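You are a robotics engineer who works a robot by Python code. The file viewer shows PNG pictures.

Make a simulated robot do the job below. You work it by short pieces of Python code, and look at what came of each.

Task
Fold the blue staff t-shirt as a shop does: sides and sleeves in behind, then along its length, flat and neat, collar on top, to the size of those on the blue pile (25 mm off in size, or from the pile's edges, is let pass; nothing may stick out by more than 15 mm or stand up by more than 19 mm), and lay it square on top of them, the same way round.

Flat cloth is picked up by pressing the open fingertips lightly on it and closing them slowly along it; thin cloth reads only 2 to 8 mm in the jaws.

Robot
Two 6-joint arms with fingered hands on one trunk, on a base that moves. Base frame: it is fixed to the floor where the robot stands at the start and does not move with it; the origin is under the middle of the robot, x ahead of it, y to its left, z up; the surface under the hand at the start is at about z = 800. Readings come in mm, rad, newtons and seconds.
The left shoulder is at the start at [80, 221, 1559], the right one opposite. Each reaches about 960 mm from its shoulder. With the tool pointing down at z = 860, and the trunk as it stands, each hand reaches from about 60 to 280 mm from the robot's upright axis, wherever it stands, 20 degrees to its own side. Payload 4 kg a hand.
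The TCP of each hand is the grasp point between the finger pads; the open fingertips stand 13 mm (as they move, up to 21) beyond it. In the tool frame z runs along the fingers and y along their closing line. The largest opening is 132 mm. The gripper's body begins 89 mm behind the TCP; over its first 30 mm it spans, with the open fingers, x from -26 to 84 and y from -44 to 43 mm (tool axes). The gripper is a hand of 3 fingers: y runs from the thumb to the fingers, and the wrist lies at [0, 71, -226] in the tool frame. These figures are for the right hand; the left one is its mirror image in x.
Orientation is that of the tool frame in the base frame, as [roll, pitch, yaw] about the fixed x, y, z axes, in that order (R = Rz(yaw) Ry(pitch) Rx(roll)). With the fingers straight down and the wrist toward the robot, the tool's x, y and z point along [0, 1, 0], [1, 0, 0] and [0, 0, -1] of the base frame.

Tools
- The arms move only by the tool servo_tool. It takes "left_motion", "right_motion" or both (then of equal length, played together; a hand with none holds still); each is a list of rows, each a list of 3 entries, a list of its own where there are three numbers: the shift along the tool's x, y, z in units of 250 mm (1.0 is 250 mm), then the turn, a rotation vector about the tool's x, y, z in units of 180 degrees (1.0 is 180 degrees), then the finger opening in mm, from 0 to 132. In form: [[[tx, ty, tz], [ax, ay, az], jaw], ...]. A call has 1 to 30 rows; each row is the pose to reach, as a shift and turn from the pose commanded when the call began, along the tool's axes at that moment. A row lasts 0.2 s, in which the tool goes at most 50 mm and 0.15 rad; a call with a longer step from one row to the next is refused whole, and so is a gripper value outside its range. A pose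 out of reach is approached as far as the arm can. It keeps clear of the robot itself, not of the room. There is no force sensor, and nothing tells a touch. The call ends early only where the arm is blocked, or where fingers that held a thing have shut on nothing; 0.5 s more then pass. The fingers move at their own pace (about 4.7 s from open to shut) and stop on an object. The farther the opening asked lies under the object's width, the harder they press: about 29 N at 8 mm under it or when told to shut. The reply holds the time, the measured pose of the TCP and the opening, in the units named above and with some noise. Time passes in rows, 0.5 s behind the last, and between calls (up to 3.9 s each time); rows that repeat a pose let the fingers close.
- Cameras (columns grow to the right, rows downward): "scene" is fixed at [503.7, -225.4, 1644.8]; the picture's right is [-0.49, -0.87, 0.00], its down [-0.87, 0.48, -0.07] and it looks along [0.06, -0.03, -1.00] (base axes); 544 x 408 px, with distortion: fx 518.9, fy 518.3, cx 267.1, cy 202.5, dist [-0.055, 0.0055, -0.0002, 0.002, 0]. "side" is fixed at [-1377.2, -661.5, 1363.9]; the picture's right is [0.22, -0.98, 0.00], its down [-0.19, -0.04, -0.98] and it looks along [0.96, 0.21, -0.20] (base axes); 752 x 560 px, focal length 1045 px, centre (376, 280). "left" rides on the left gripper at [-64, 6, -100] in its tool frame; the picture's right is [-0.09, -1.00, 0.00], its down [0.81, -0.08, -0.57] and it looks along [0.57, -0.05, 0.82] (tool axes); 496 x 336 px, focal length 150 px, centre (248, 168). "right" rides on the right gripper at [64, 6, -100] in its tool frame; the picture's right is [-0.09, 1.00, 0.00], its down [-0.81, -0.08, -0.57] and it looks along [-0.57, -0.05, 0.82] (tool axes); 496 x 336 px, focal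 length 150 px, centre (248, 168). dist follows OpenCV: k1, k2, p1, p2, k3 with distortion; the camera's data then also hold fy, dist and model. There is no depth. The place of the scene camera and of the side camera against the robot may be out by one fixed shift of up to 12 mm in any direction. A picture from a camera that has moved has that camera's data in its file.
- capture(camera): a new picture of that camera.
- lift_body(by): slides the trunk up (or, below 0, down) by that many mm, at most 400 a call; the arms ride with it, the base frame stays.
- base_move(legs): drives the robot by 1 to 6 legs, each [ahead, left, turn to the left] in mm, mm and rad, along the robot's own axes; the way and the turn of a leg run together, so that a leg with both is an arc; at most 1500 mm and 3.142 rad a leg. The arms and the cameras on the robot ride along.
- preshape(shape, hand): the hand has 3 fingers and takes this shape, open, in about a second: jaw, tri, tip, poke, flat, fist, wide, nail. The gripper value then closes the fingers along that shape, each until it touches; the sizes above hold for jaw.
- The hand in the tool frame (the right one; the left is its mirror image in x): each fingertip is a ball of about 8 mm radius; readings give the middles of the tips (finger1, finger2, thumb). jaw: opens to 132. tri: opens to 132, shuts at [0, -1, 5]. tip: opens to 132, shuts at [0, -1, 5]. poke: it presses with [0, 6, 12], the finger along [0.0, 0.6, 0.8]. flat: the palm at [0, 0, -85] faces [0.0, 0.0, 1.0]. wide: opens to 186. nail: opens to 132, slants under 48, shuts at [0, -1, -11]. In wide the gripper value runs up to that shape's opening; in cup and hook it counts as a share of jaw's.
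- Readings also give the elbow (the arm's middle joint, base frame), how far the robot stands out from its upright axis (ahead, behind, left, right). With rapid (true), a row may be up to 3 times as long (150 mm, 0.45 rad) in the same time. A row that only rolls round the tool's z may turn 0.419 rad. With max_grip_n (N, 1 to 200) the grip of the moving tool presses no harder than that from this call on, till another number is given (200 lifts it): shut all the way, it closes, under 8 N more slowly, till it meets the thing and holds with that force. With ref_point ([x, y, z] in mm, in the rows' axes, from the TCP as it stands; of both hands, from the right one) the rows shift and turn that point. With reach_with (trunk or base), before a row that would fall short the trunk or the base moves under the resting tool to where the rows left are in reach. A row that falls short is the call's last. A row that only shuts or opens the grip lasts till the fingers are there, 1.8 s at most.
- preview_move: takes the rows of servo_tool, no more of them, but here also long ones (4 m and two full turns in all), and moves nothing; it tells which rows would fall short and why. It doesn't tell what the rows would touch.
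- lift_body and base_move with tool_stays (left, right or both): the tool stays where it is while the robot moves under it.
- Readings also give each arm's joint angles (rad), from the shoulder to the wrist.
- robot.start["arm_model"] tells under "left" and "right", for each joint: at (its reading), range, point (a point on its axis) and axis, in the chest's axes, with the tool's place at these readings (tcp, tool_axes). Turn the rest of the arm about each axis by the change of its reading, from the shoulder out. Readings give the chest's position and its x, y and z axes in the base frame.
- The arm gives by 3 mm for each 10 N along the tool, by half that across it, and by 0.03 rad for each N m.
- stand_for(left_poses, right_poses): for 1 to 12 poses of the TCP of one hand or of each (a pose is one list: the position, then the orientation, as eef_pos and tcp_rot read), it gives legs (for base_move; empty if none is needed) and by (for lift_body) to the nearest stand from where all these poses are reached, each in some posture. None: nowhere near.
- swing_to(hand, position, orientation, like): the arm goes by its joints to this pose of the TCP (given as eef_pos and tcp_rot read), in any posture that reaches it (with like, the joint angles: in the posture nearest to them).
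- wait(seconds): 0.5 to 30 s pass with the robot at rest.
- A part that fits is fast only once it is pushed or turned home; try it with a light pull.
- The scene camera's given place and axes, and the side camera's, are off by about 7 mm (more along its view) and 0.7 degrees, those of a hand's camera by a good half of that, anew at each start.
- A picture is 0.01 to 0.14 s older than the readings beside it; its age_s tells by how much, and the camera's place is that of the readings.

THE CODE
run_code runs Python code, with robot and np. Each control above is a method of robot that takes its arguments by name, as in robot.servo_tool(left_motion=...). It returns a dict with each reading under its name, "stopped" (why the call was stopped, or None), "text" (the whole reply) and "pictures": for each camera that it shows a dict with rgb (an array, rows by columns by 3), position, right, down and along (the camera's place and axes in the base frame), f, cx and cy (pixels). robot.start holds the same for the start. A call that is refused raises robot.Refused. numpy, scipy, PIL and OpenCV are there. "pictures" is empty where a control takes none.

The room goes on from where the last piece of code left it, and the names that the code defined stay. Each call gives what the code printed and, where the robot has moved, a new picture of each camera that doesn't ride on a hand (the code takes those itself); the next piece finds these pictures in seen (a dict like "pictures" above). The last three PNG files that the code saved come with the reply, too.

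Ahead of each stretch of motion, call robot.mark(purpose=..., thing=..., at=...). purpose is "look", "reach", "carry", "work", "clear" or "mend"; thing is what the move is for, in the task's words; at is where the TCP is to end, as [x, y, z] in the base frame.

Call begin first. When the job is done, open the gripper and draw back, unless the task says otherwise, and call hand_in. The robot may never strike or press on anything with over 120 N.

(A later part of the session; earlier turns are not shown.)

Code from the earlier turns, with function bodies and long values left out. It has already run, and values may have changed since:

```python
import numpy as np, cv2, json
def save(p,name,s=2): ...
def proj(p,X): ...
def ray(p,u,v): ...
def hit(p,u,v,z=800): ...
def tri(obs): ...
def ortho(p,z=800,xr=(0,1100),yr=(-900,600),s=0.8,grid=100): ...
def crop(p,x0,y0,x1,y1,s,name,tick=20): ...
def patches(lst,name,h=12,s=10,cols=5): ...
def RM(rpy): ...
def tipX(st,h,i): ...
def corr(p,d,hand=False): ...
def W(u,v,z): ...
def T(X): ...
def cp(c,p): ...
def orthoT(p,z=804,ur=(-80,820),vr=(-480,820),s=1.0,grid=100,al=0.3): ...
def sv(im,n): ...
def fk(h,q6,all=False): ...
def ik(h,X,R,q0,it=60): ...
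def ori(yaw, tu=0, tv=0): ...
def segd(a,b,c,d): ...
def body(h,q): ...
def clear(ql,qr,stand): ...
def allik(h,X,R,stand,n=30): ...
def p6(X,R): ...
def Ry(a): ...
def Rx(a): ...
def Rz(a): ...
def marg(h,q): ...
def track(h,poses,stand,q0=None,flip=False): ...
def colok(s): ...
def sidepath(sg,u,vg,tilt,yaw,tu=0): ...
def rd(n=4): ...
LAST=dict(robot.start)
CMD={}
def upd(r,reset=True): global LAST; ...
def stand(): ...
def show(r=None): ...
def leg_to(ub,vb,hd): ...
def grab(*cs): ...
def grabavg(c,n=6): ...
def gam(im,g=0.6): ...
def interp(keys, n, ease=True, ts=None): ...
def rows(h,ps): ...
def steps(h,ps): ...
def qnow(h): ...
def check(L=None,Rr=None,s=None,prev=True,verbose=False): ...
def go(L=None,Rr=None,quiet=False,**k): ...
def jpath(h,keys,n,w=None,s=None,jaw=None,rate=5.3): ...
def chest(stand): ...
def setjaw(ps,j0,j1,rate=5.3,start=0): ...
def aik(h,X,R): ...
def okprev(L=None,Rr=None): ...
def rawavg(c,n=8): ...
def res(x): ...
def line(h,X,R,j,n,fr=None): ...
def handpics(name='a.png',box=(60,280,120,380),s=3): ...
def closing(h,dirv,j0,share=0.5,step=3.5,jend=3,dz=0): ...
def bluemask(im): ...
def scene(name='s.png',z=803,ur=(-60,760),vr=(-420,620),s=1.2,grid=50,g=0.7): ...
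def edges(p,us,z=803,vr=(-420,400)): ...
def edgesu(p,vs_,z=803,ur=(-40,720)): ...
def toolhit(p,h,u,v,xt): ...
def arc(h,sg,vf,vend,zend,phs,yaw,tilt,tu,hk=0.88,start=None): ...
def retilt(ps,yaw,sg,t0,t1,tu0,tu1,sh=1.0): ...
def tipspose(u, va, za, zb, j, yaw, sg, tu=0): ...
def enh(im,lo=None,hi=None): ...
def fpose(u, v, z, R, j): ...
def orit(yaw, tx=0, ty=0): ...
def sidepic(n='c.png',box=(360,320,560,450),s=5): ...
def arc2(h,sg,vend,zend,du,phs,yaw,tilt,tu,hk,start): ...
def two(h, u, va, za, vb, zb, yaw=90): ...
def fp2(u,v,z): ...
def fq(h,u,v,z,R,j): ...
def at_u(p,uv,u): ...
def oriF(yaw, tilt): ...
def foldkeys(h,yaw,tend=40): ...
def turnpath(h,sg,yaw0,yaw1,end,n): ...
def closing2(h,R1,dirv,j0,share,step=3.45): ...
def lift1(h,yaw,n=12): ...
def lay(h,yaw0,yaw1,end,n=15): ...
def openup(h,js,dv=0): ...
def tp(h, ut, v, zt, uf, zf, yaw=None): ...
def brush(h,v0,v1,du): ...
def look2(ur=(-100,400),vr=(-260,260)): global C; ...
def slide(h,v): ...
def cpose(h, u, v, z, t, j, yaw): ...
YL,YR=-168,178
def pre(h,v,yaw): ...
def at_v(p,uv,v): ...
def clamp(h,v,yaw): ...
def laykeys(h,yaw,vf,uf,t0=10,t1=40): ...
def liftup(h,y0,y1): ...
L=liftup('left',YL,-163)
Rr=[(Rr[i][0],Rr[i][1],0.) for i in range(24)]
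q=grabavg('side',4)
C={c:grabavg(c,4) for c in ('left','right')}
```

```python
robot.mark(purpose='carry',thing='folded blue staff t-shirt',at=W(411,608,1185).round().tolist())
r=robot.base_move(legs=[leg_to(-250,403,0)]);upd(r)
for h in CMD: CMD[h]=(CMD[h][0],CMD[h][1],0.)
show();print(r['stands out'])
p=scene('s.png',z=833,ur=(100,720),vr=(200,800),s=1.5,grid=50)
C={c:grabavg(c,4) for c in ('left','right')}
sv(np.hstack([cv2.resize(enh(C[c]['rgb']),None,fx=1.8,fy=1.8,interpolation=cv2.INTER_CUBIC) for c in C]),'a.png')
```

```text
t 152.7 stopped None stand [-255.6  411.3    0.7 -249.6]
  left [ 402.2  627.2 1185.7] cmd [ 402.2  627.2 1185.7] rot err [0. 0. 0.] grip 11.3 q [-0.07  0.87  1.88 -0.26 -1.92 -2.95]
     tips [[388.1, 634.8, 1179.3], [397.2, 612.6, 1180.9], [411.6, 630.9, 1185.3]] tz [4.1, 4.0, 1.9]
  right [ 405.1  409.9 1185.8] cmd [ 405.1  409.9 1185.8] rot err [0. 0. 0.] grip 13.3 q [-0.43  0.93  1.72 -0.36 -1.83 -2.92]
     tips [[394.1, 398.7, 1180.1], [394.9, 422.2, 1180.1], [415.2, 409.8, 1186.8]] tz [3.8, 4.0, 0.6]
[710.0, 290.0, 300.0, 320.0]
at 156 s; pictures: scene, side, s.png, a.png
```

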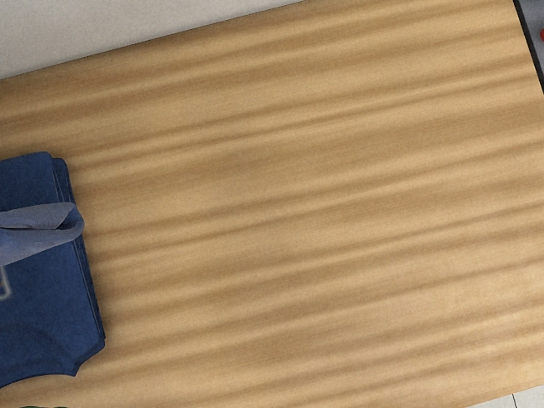

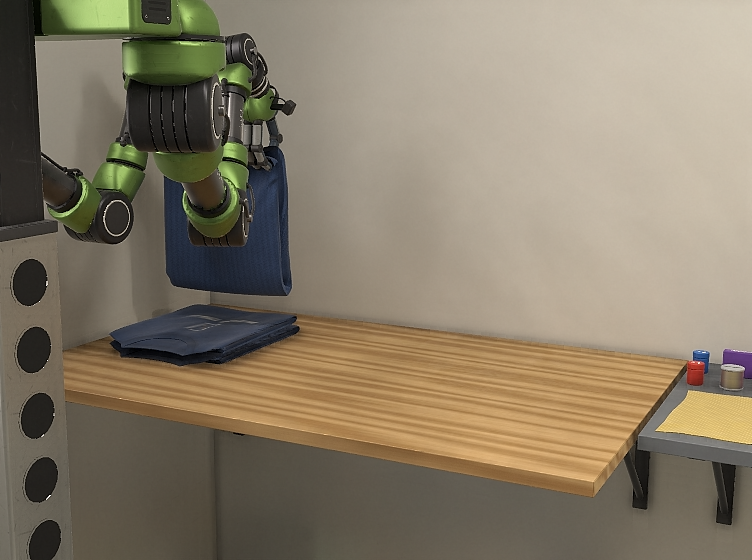

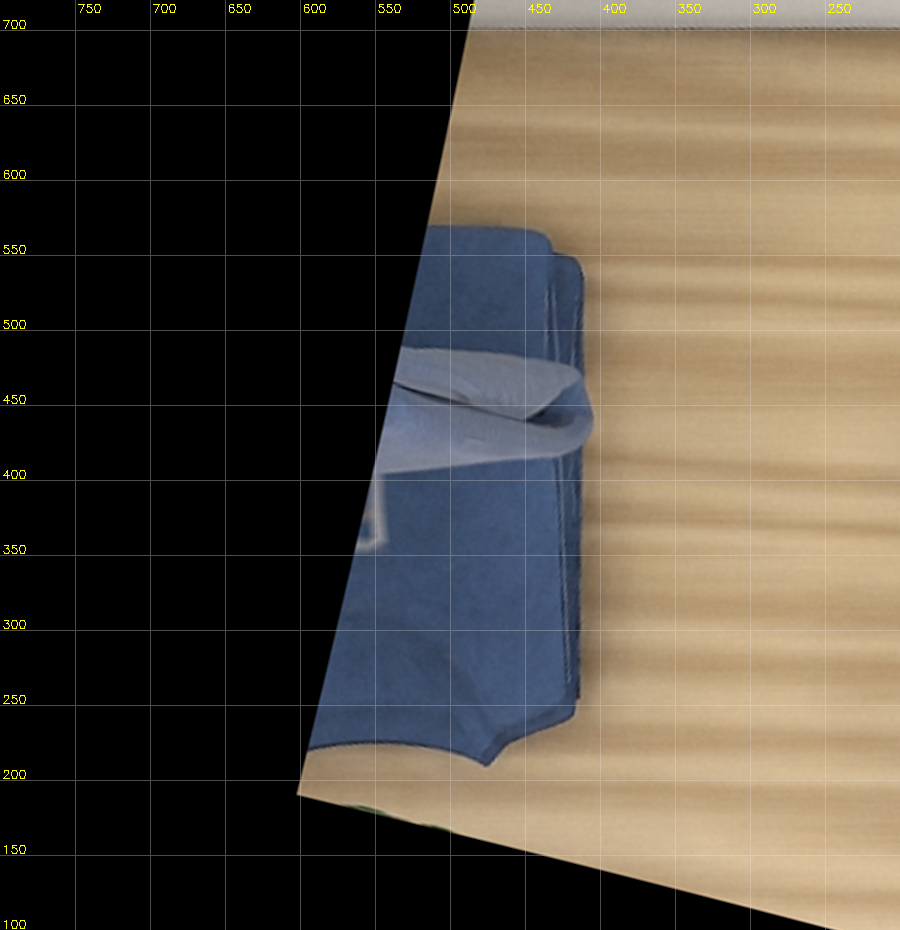

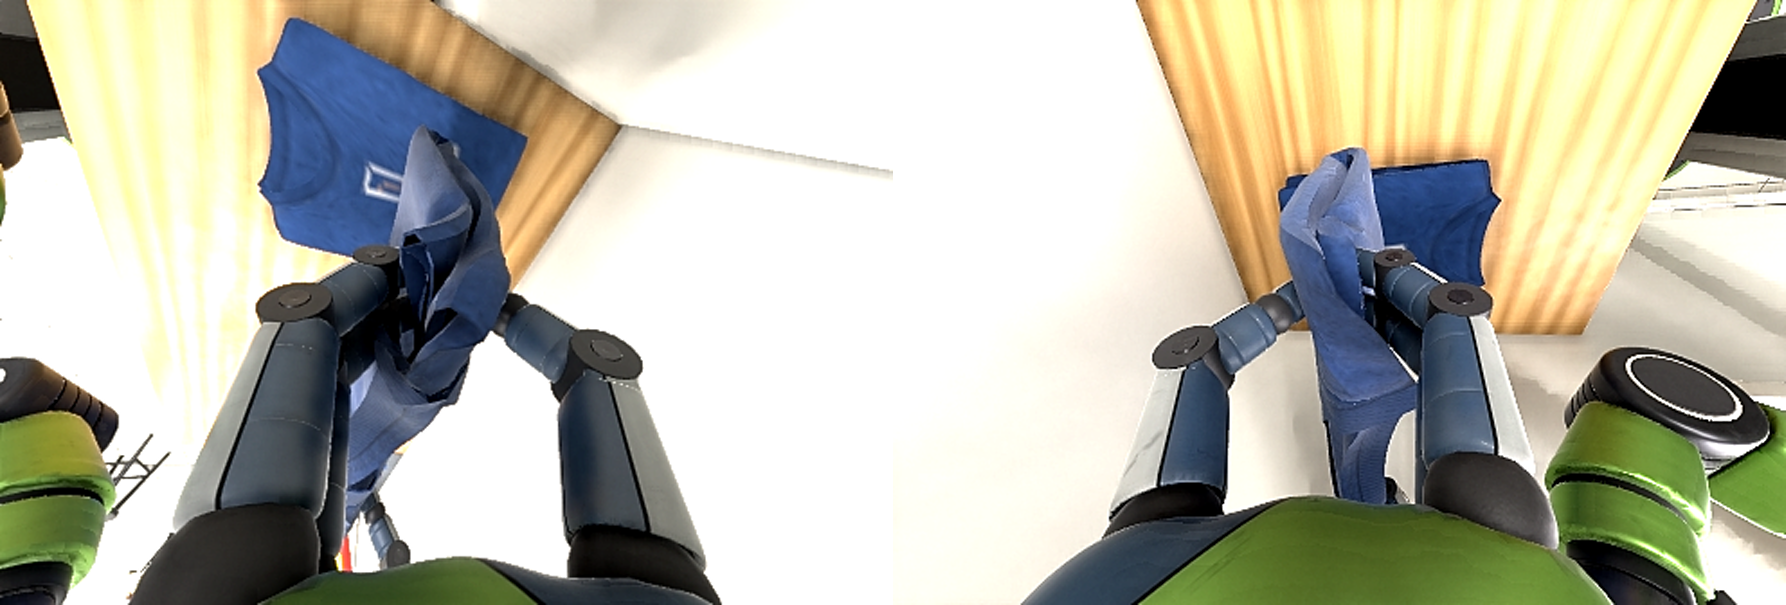

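```python
C={c:grabavg(c,8) for c in ('left','right','side','scene')}
PC=dict(C)
ims=[gam(orthoT(C[c],z=833,ur=(150,740),vr=(360,820),s=1.8,grid=50,al=0.25),0.8) for c in ('left','right')]
sv(np.hstack(ims),'a.png')
crop(dict(rgb=enh(C['side']['rgb'])),80,120,330,380,5,'c.png')
for c in C: print(c,T(C[c]['position']).round())
```

```text
left [ 362.  686. 1279.]
right [ 377.  345. 1289.]
side [-1389.  -729.  1356.]
scene [ 331.  139. 1648.]
at 158 s; pictures: a.png, c.png
```

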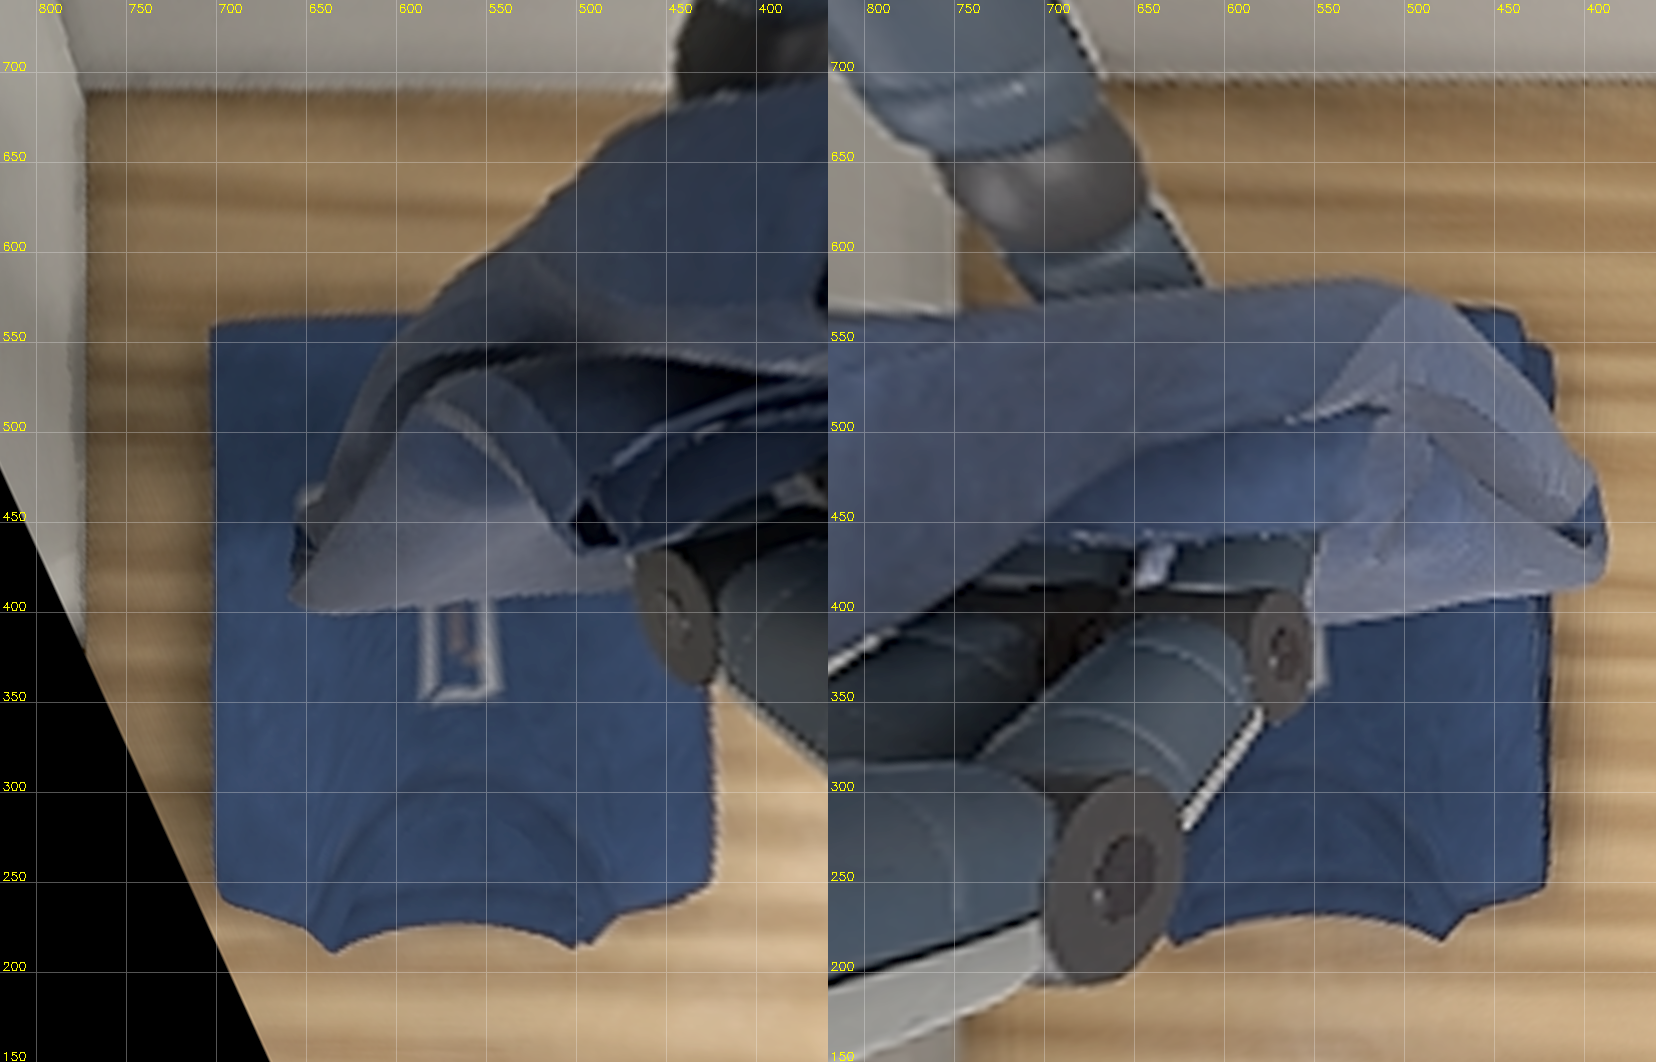

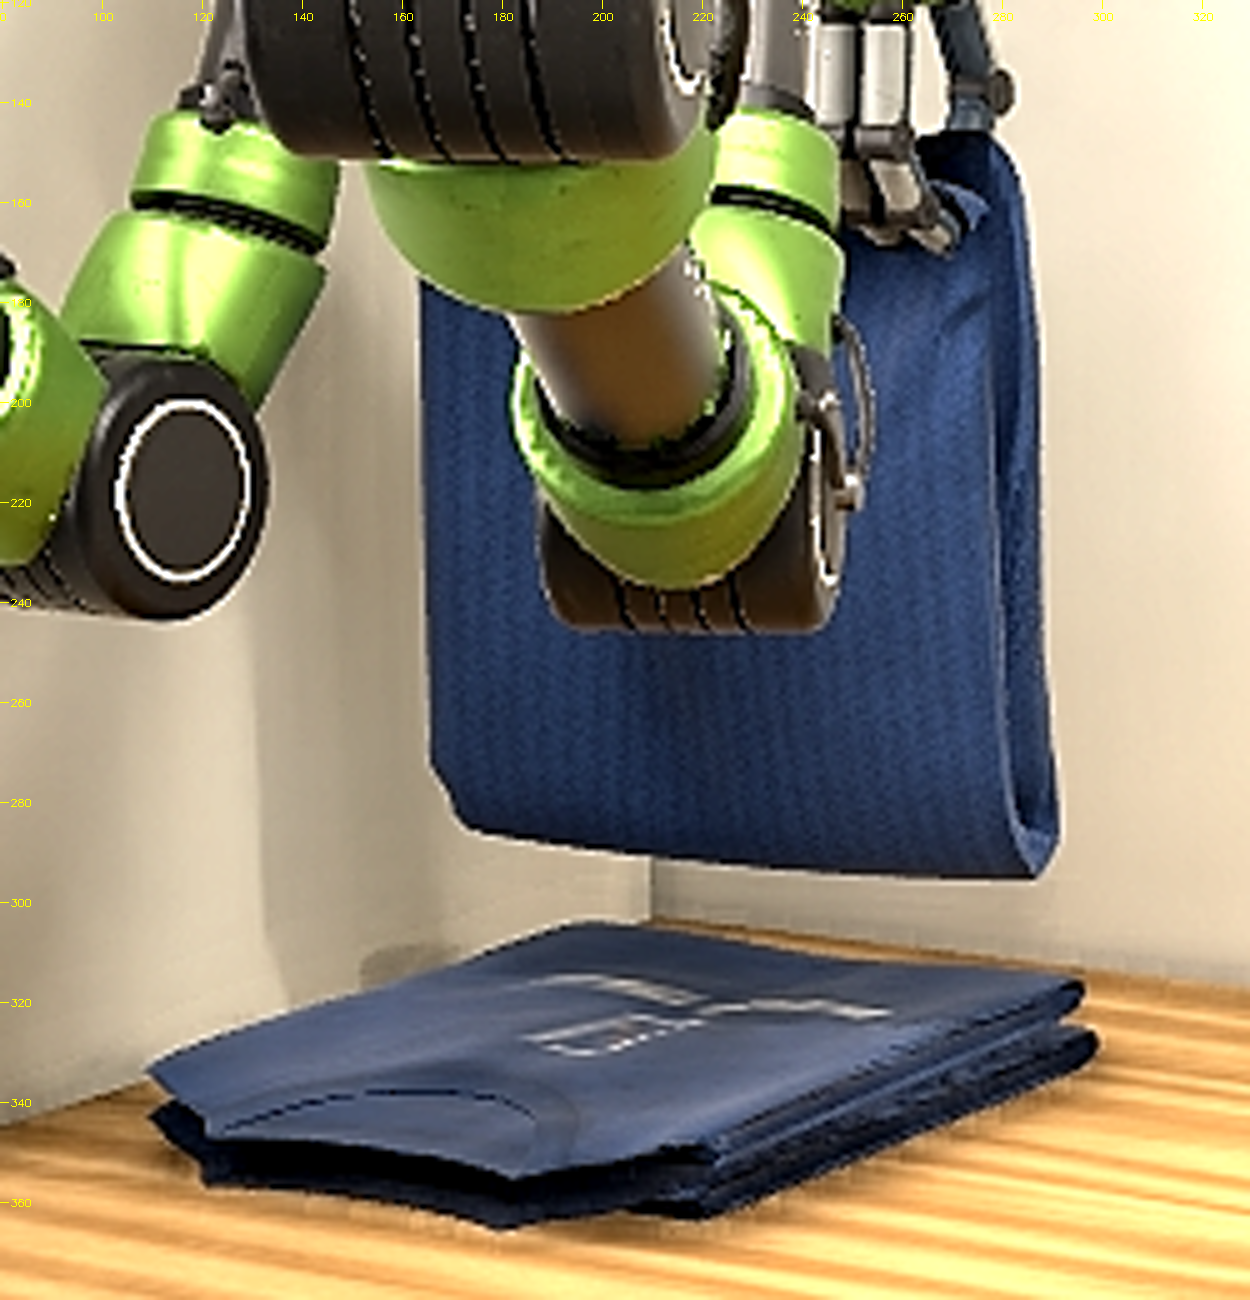

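```python
def vmax(ps,h='left',s=None):
    s=s or stand();t=track(h,[p[:2] for p in ps],s,qnow(h));c,Rc=chest(s);out=[]
    for q in t[1]:
        out.append([max(T(c+Rc@b[0])[1],T(c+Rc@b[1])[1])+b[2] for b in body(h,q)])
    return np.max(out,0).round()
def keys2(h,yaws,v,du):
    ks=[(548,1142,9),(546,1124,10),(500,1072,15),(440,1012,22),(378,950,29),(322,895,35),(287,853,40)]
    return [(W(u+du,v,z),ori(y,t),0.) for (u,z,t),y in zip(ks,yaws)]
for yl in ([-163]*7,[-165,-165,-166,-168,-170,-172,-174],[-170]*7,[-178]*7):
    KL=keys2('left',yl,670,-2);KR=keys2('right',[179]*7,454,2)
    L=interp([CMD['left']]+KL,28);Rr=interp([CMD['right']]+KR,28)
    print(yl);check(L,Rr,prev=False);print('vmax',vmax(L))
t=track('left',[p[:2] for p in L],stand(),qnow('left'));print(t[1][::3].round(2))
t=track('right',[p[:2] for p in Rr],stand(),qnow('right'));print(t[1][::3].round(2))
print([(j['range']) for j in robot.start['arm_model']['left']['joints']] if 'joints' in robot.start['arm_model']['left'] else robot.start['arm_model']['left'])
```

```text
[-163, -163, -163, -163, -163, -163, -163]
left steps (np.float64(31.0), 0.033) margins [0.06, 0.06, 0.07, 0.08, 0.08, 0.09, 0.09, 0.09, 0.1, 0.1, 0.1, 0.1, 0.1, 0.11, 0.11, 0.12, 0.13, 0.14, 0.15, 0.16, 0.17, 0.19, 0.2, 0.23, 0.25, 0.29, 0.34, 0.35] ('dq', np.float64(0.12))
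right steps (np.float64(31.2), 0.033) margins [0.09, 0.11, 0.14, 0.16, 0.18, 0.2, 0.21, 0.22, 0.23, 0.23, 0.23, 0.23, 0.24, 0.25, 0.27, 0.29, 0.31, 0.34, 0.37, 0.41, 0.46, 0.51, 0.57, 0.64, 0.69, 0.7, 0.71, 0.72] ('dq', np.float64(0.14))
clear arms/column/wall (54, 72, 128)
vmax [702. 704. 719. 715. 705. 756.]
[-165, -165, -166, -168, -170, -172, -174]
left steps (np.float64(31.0), 0.036) margins [0.06, 0.06, 0.06, 0.07, 0.07, 0.07, 0.06, 0.06, 0.06, 0.06, 0.06, 0.05, 0.05, 0.04, 0.04, 0.03, 0.03, 0.02, 0.02, 0.01, 0.01, -0.0, -0.02, -0.03, -0.05, -0.09, -0.14, -0.17] ('dq', np.float64(0.12))
right steps (np.float64(31.2), 0.033) margins [0.09, 0.11, 0.14, 0.16, 0.18, 0.2, 0.21, 0.22, 0.23, 0.23, 0.23, 0.23, 0.24, 0.25, 0.27, 0.29, 0.31, 0.34, 0.37, 0.41, 0.46, 0.51, 0.57, 0.64, 0.69, 0.7, 0.71, 0.72] ('dq', np.float64(0.14))
clear arms/column/wall (54, 68, 128)
vmax [704. 717. 732. 715. 705. 760.]
[-170, -170, -170, -170, -170, -170, -170]
left steps (np.float64(31.0), 0.033) margins [0.05, 0.05, 0.05, 0.04, 0.03, 0.01, 0.0, -0.01, -0.02, -0.02, -0.02, -0.02, -0.01, -0.01, -0.01, -0.01, -0.0, -0.0, 0.0, 0.01, 0.01, 0.01, 0.02, 0.02, 0.02, 0.03, 0.03, 0.04] ('dq', np.float64(0.12))
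right steps (np.float64(31.2), 0.033) margins [0.09, 0.11, 0.14, 0.16, 0.18, 0.2, 0.21, 0.22, 0.23, 0.23, 0.23, 0.23, 0.24, 0.25, 0.27, 0.29, 0.31, 0.34, 0.37, 0.41, 0.46, 0.51, 0.57, 0.64, 0.69, 0.7, 0.71, 0.72] ('dq', np.float64(0.14))
clear arms/column/wall (55, 69, 128)
vmax [707. 713. 728. 715. 705. 759.]
[-178, -178, -178, -178, -178, -178, -178]
left steps (np.float64(31.0), 0.036) margins [0.05, 0.04, 0.02, -0.01, -0.04, -0.07, -0.1, -0.14, -0.15, -0.15, -0.15, -0.15, -0.15, -0.15, -0.15, -0.16, -0.16, -0.16, -0.17, -0.17, -0.18, -0.19, -0.21, -0.22, -0.25, -0.29, -0.33, -0.37] ('dq', np.float64(0.12))
right steps (np.float64(31.2), 0.033) margins [0.09, 0.11, 0.14, 0.16, 0.18, 0.2, 0.21, 0.22, 0.23, 0.23, 0.23, 0.23, 0.24, 0.25, 0.27, 0.29, 0.31, 0.34, 0.37, 0.41, 0.46, 0.51, 0.57, 0.64, 0.69, 0.7, 0.71, 0.72] ('dq', np.float64(0.14))
clear arms/column/wall (55, 68, 128)
vmax [712. 723. 738. 715. 705. 761.]
[[-0.06  0.9   1.81 -0.23 -1.87 -2.95]
 [ 0.    1.01  1.49 -0.11 -1.64 -3.01]
 [ 0.03  1.06  1.29 -0.02 -1.48 -3.11]
 [ 0.04  0.94  1.37  0.02 -1.41 -3.15]
 [ 0.05  0.71  1.65  0.03 -1.38 -3.15]
 [ 0.06  0.49  1.86  0.04 -1.28 -3.16]
 [ 0.07  0.27  2.01  0.06 -1.12 -3.17]
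 [ 0.08  0.05  2.11  0.08 -0.91 -3.19]
 [ 0.1  -0.16  2.14  0.14 -0.65 -3.25]
 [ 0.11 -0.3   2.11  0.26 -0.42 -3.37]]
[[-0.42  0.96  1.65 -0.35 -1.78 -2.91]
 [-0.4   1.11  1.25 -0.32 -1.54 -2.84]
 [-0.39  1.2   0.98 -0.32 -1.36 -2.79]
 [-0.4   1.09  1.06 -0.34 -1.31 -2.77]
 [-0.44  0.85  1.38 -0.4  -1.32 -2.76]
 [-0.49  0.63  1.6  -0.47 -1.26 -2.72]
 [-0.55  0.44  1.75 -0.57 -1.16 -2.63]
 [-0.62  0.25  1.84 -0.72 -1.05 -2.49]
 [-0.7   0.09  1.87 -0.92 -0.95 -2.28]
 [-0.77 -0.02  1.84 -1.13 -0.89 -2.04]]
{'at': [-0.49951, 0.99239, 0.0, 0.32079, 0.33318, -1.92684, 0.51679], 'range': [[-1.8675, 1.8675], [-1.15192, 2.16421], [0.0, 0.0], [0.03491, 2.56563], [-2.86234, 2.86234], [-2.00713, 2.00713], [-3.00197, 3.00197]], 'point': [[74.0, 222.4, 103.8], [74.3, 222.3, 0.2], [157.3, 177.1, -61.0], [368.8, 61.8, -171.8], [453.5, 15.7, -236.1], [651.1, -92.0, -294.5], [606.4, -92.1, -348.4]], 'axis': [[-0.0036, 0.0009, 1.0], [-0.4789, -0.8778, -0.0009], [0.0, 0.0, 0.0], [-0.4789, -0.8778, -0.0009], [-0.8498, 0.4634, 0.2513], [-0.3806, -0.8692, 0.3157], [0.6381, 0.0003, 0.77]], 'slides': [False, False, False, False, False, False, False], 'tcp': [581.8, -92.2, -520.5], 'tool_axes': [[0.0002, 1.0, -0.0006], [1.0, -0.0002, 0.0061], [0.0061, -0.0006, -1.0]]}
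at 158 s; pictures: none, as the robot has not moved
```

```python
KL=keys2('left',[-163]*7,670,-2);KR=keys2('right',[179]*7,454,2)
L=interp([CMD['left'],(W(500,660,1172),ori(-163,9),0.),KL[0]],13);Rr=interp([CMD['right'],(W(504,444,1172),ori(179,9),0.),KR[0]],13)
check(L,Rr,prev=False)
if okprev(L,Rr):
    robot.mark(purpose='carry',thing='folded blue staff t-shirt onto the blue pile',at=W(287,670,853).round().tolist())
    go(L,Rr)
    C={c:grabavg(c,6) for c in ('left','right','side','scene')}
    ims=[gam(orthoT(C[c],z=845,ur=(350,740),vr=(360,800),s=1.4,grid=50,al=0.25),0.75) for c in ('left','right','scene')]
    sv(np.hstack(ims),'a.png')
    crop(dict(rgb=enh(C['side']['rgb'])),100,140,330,380,5,'c.png')
```

```text
left steps (np.float64(14.7), 0.001) margins [0.05, 0.05, 0.06, 0.06, 0.06, 0.07, 0.07, 0.07, 0.08, 0.08, 0.09, 0.09, 0.09] ('dq', np.float64(0.05))
right steps (np.float64(14.8), 0.001) margins [0.09, 0.1, 0.11, 0.12, 0.13, 0.14, 0.15, 0.16, 0.18, 0.19, 0.2, 0.22, 0.22] ('dq', np.float64(0.07))
clear arms/column/wall (54, 130, 128)
t 161.0 stopped None stand [-255.5  411.2    0.7 -249.7]
  left [ 546.2  670.4 1141.8] cmd [ 546.  670. 1142.] rot err [ 0.     0.002 -0.002] grip 11.3 q [ 0.01  1.03  1.29 -0.17 -1.49 -2.91]
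     tips [[532.1, 678.1, 1135.4], [541.1, 655.8, 1137.0], [555.6, 674.0, 1141.4]] tz [4.1, 4.0, 1.9]
  right [ 550.3  454.9 1141.4] cmd [ 550.  454. 1142.] rot err [-0.001  0.001  0.002] grip 13.3 q [-0.39  1.18  0.98 -0.32 -1.35 -2.78]
     tips [[539.3, 443.5, 1135.8], [540.0, 467.1, 1135.7], [560.4, 454.8, 1142.4]] tz [3.8, 4.0, 0.6]
at 162 s; pictures: scene, side, a.png, c.png
```

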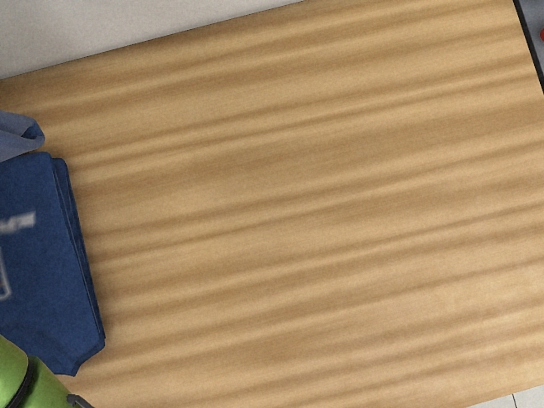

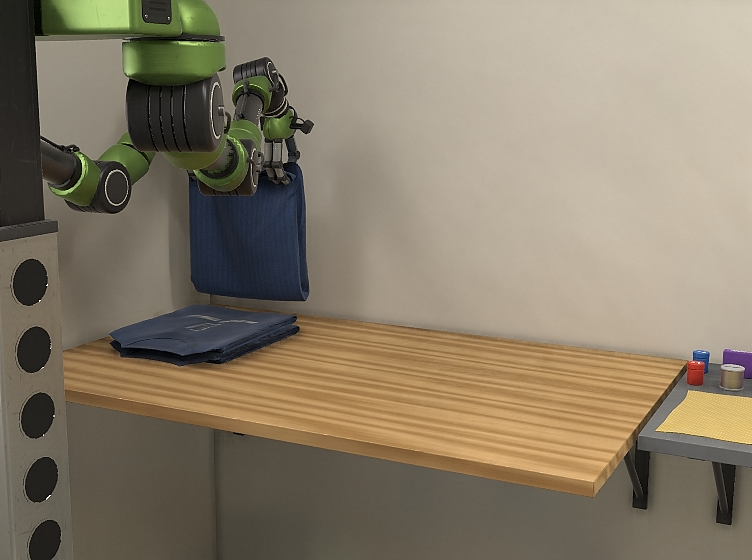

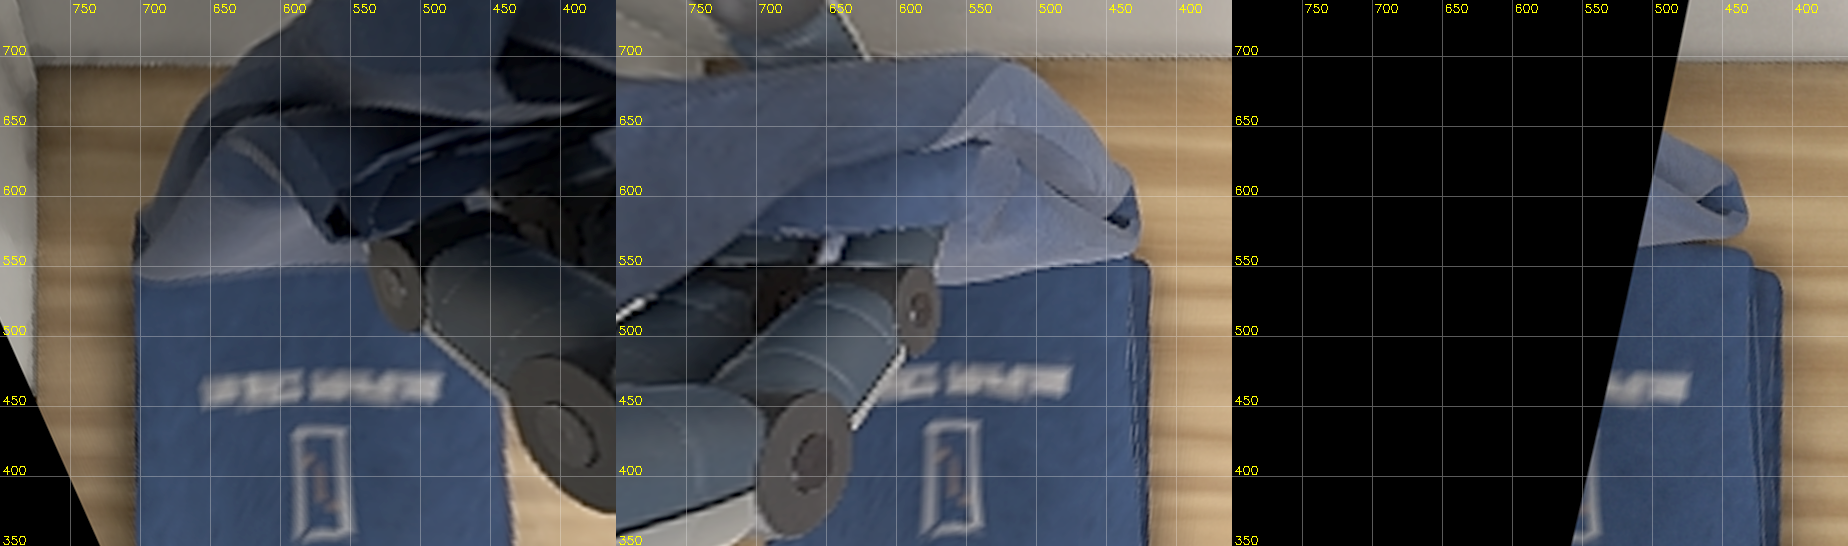

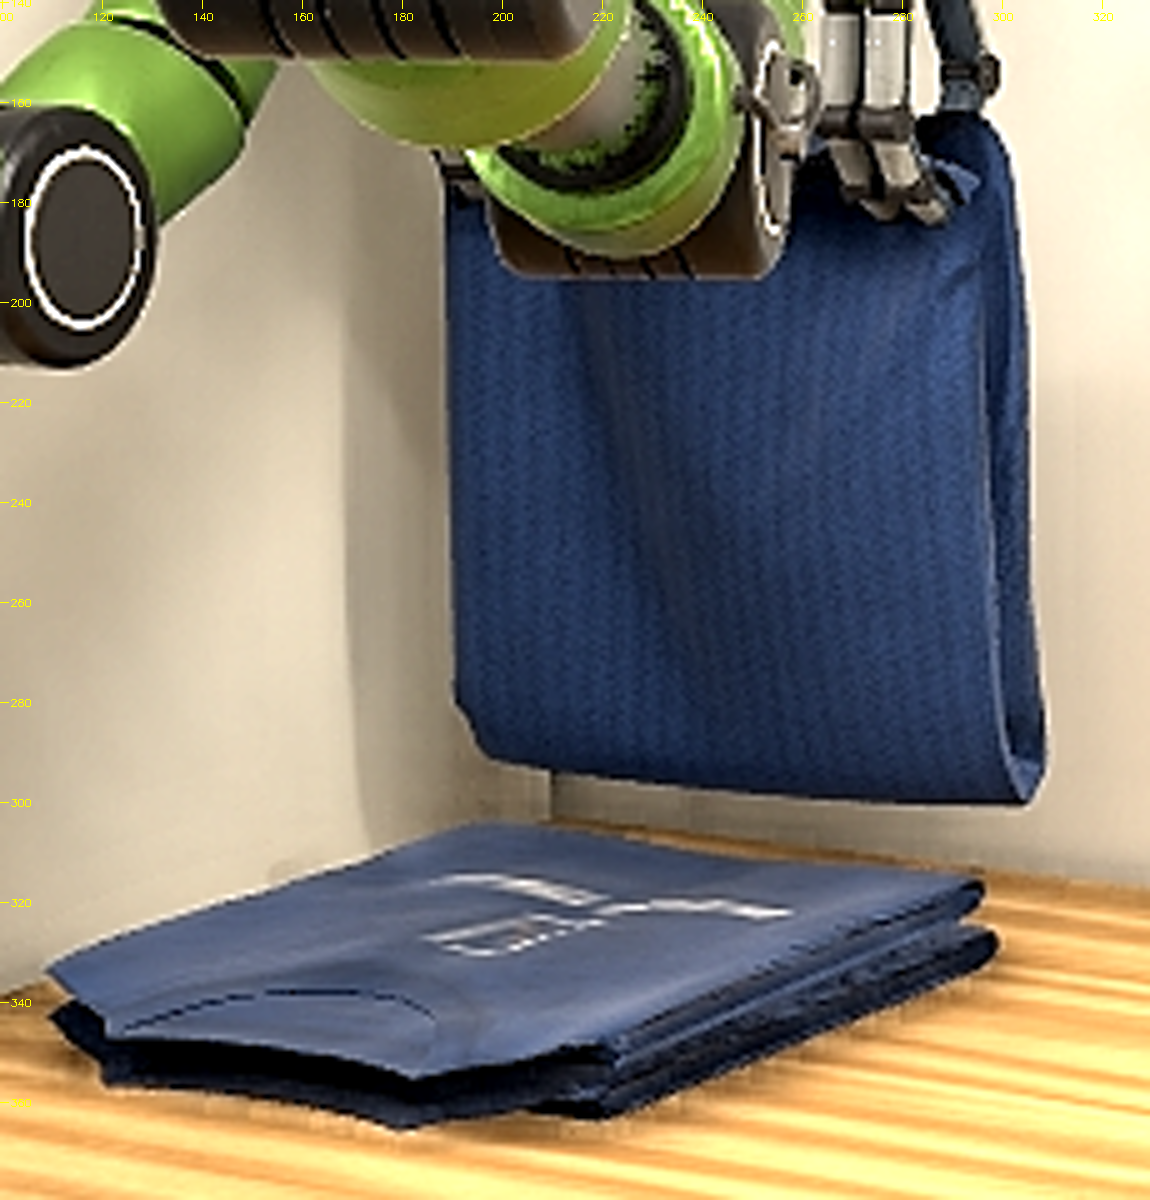

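```python
def px(c,u,v,z): return proj(C[c],W(u,v,z))
crop(dict(rgb=enh(C['scene']['rgb'])),0,90,120,400,4,'b.png')
crop(dict(rgb=enh(C['left']['rgb'])),100,0,340,200,5,'a.png')
crop(dict(rgb=enh(C['right']['rgb'])),200,40,440,240,5,'c.png')
```

```text
at 162 s; pictures: b.png, a.png, c.png
```

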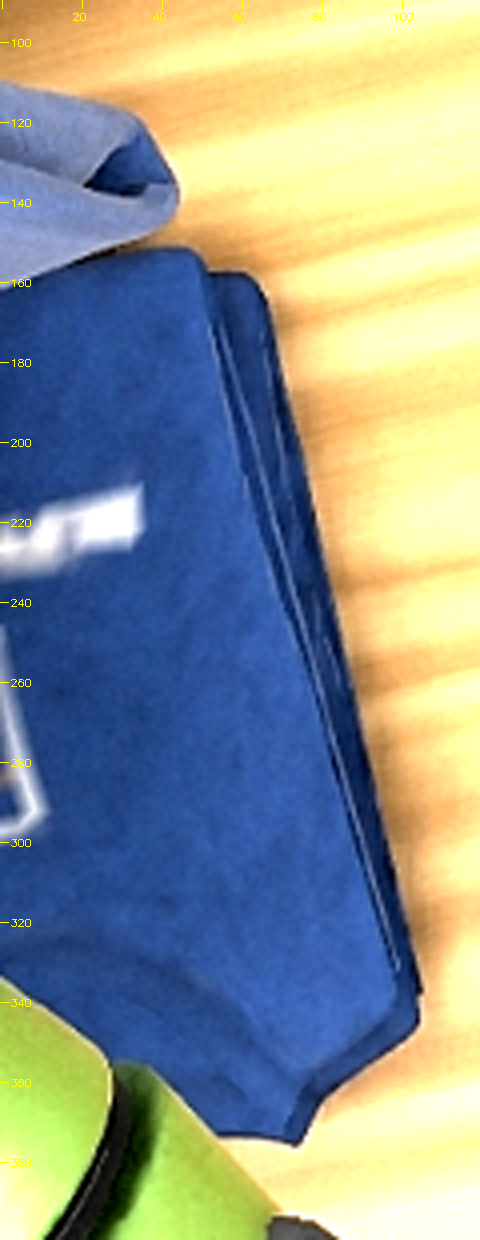

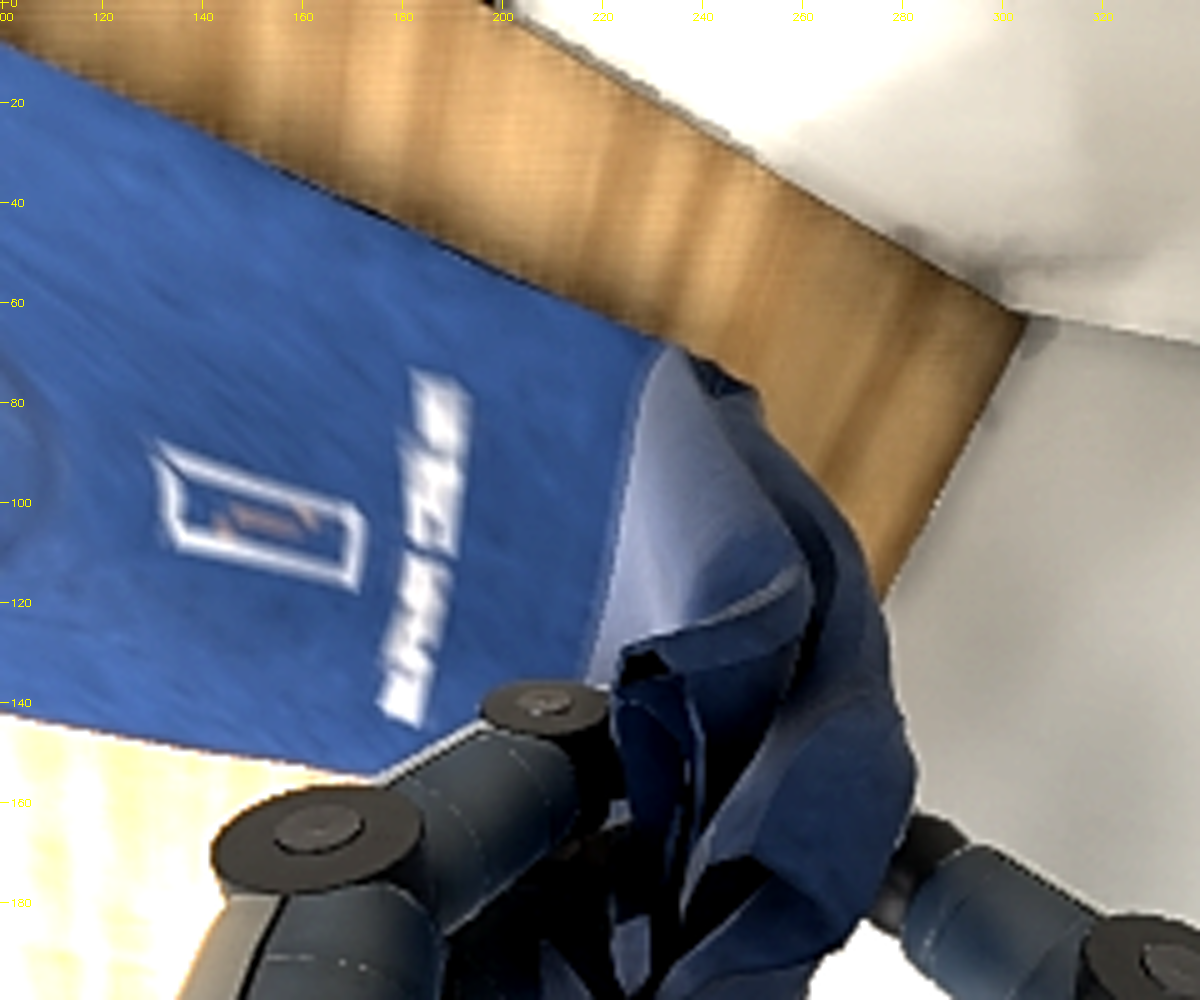

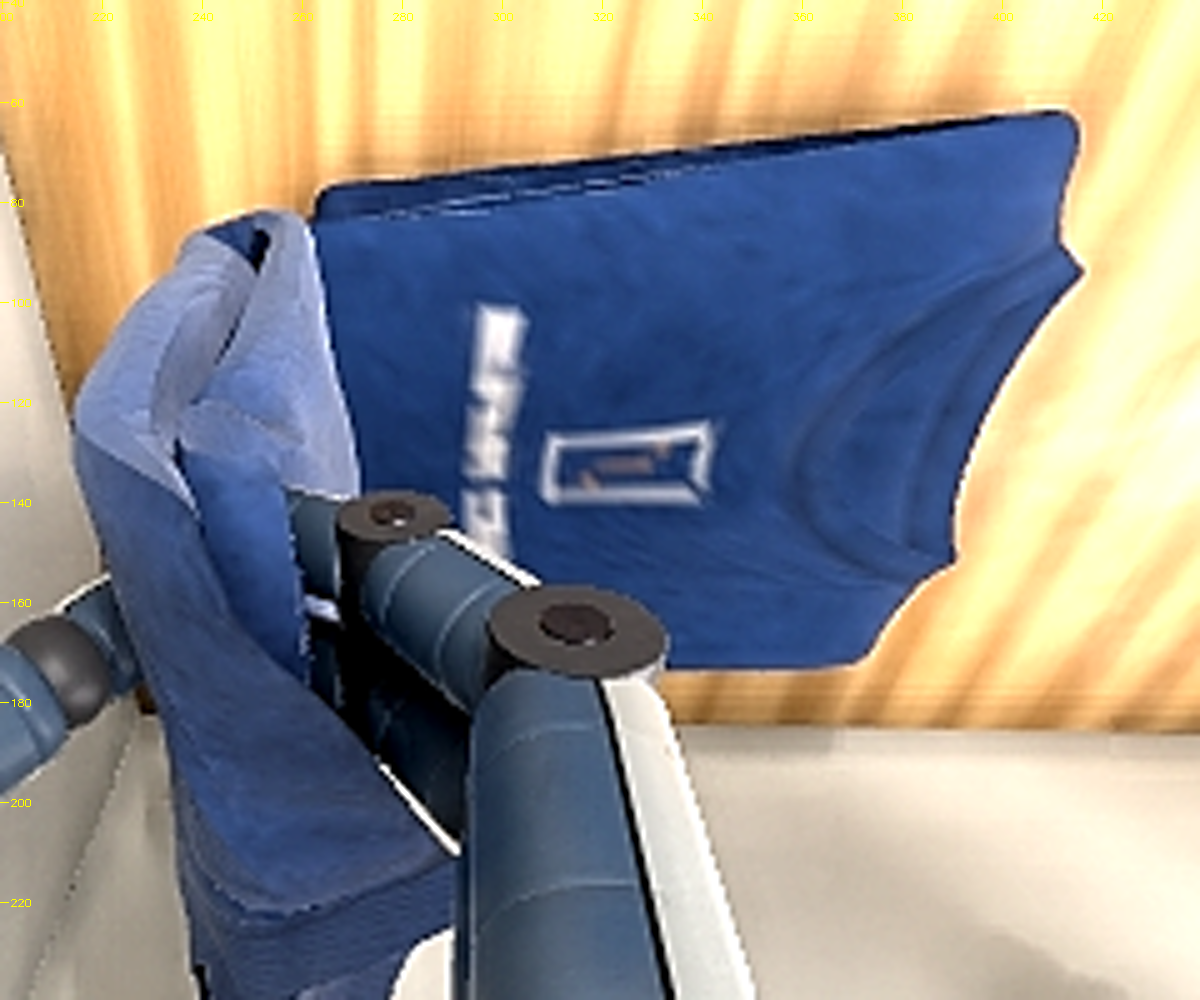

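```python
def t3(n,obs):
    X,e=tri([(C[c],u,v) for c,u,v in obs]);print(n,T(X).round(1),[x.tolist() for x in e])
t3('pkt bottom right',[('side',305,300),('scene',41,131),('right',247,83.5)])
t3('pile far right top',[('side',295,316),('scene',49,155)])
t3('pile far right low',[('side',298,326),('scene',64,161),('right',265,77.5)])
t3('print end',[('side',257,322),('scene',35,218),('right',300,101.5),('left',179.5,143)])
t3('print end lr',[('right',300,101.5),('left',179.5,143)])
t3('logo corner',[('scene',11,294),('right',342.5,124),('left',134.5,109.5)])
t3('logo corner2',[('right',342,139.5),('left',129.5,87.5)])
t3('logo corner3',[('right',308,140),('left',172.5,101)])
t3('collar tip R top',[('side',183,355),('scene',73,361),('right',416,93.5)])
t3('collar tip R low',[('side',180,365),('scene',73,375)])
t3('collar tip L top',[('side',121,346),('right',390.5,151)])
t3('shoulder R top',[('side',219,349),('scene',98,338),('right',414,64)])
t3('shoulder L top',[('side',109.5,333.5),('right',373,171)])
print(T(hit(C['left'],242,73,865)).round(1), at_u(C['side'],(197,290),562),at_u(C['side'],(191,280),550))
for uv in [(197,304),(220,306),(250,311),(280,314)]: print(at_u(C['side'],uv,555))
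for uv in [(220,294),(250,297),(280,299.5)]: print(at_u(C['side'],uv,572))
```

```text
pkt bottom right [587.9 426.7 866.2] [[0.3, -0.1], [0.1, 0.3], [-0.0, 0.3]]
pile far right top [556.9 434.6 834.8] [[0.3, 0.0], [-0.2, 0.2]]
pile far right low [548.6 421.7 814.4] [[0.5, 0.4], [-1.5, -0.9], [0.9, -0.5]]
print end [464.8 478.8 834.8] [[-1.2, 0.4], [-0.3, -0.2], [0.7, -0.5], [0.9, 0.8]]
print end lr [464.2 480.1 833.7] [[0.8, -0.1], [0.7, 0.1]]
logo corner [357.2 541.6 836.9] [[0.1, 0.1], [0.4, 0.1], [0.5, 0.1]]
logo corner2 [346.8 586.7 832.4] [[0.3, 0.0], [0.4, 0.1]]
logo corner3 [433.1 587.1 827.6] [[0.5, 0.0], [0.6, 0.1]]
collar tip R top [222.1 483.8 820.1] [[3.1, -0.2], [-2.8, 6.3], [-3.3, -0.5]]
collar tip R low [207.1 488.7 802.7] [[-0.3, -0.2], [0.4, -0.4]]
collar tip L top [209.7 633.1 821.7] [[0.7, 0.5], [0.3, 0.6]]
shoulder R top [254.2 426.4 831.8] [[0.7, -0.3], [-0.2, 1.7], [-1.3, 0.2]]
shoulder L top [241.2 690.6 835.2] [[0.0, -0.1], [0.0, -0.0]]
[562.4 705.3 865. ] [562.  702.6 867.5] [550.  710.  892.6]
[555.  698.6 835.9]
[555.  634.1 837.7]
[555.  552.4 834.4]
[555.  472.9 835.8]
[572.  645.2 861.6]
[572.  562.9 862.6]
[572.  482.9 864.7]
at 162 s; pictures: none, as the robot has not moved
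```

```python
ks=[(541,1116,9,6),(526,1099,11,5),(496,1070,15,3),(437,1010,22,1),(405,978,26,0)]
KL=[(W(u+d,670,z),ori(-163,t),0.) for u,z,t,d in ks];KR=[(W(u-d,454.5,z),ori(179,t),0.) for u,z,t,d in ks]
ts=np.array([0,.24,.37,.54,.84,1.])
L=interp([CMD['left']]+KL,19,ts=ts);Rr=interp([CMD['right']]+KR,19,ts=ts)
check(L,Rr,prev=False);print(vmax(L))
def pics(z=845,ur=(180,700),vr=(360,800),s=1.4,box=(80,220,330,390)):
    global C
    C={c:grabavg(c,6) for c in ('left','right','side','scene')}
    ims=[gam(orthoT(C[c],z=z,ur=ur,vr=vr,s=s,grid=50,al=0.25),0.7) for c in ('left','right','scene')]
    sv(np.hstack(ims),'a.png')
    crop(dict(rgb=enh(C['side']['rgb'])),*box,6,'c.png')
if okprev(L,Rr):
    go(L,Rr);pics(box=(100,190,330,380))
```

```text
left steps (np.float64(16.7), 0.025) margins [0.09, 0.09, 0.1, 0.1, 0.1, 0.1, 0.1, 0.1, 0.1, 0.1, 0.11, 0.11, 0.11, 0.12, 0.12, 0.13, 0.14, 0.14, 0.15] ('dq', np.float64(0.07))
right steps (np.float64(16.3), 0.025) margins [0.22, 0.22, 0.22, 0.22, 0.22, 0.22, 0.22, 0.23, 0.23, 0.24, 0.24, 0.25, 0.26, 0.28, 0.29, 0.31, 0.34, 0.36, 0.37] ('dq', np.float64(0.07))
clear arms/column/wall (54, 130, 129)
[702. 704. 719. 715. 705. 756.]
t 166.1 stopped None stand [-255.5  411.2    0.7 -249.6]
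  left [404.7 670.2 977.4] cmd [405. 670. 978.] rot err [-0.    -0.     0.003] grip 11.2 q [ 0.02  0.27  2.01 -0.17 -1.15 -2.86]
     tips [[393.2, 677.9, 967.2], [401.3, 655.6, 971.3], [413.9, 673.7, 979.8]] tz [4.1, 4.0, 1.9]
  right [405.  454.5 977.6] cmd [405.  454.5 978. ] rot err [-0.002  0.     0.002] grip 13.4 q [-0.56  0.43  1.76 -0.57 -1.18 -2.63]
     tips [[396.1, 443.1, 969.1], [396.8, 466.7, 969.2], [414.3, 454.4, 981.5]] tz [3.8, 4.0, 0.6]
at 166 s; pictures: scene, side, a.png, c.png
```

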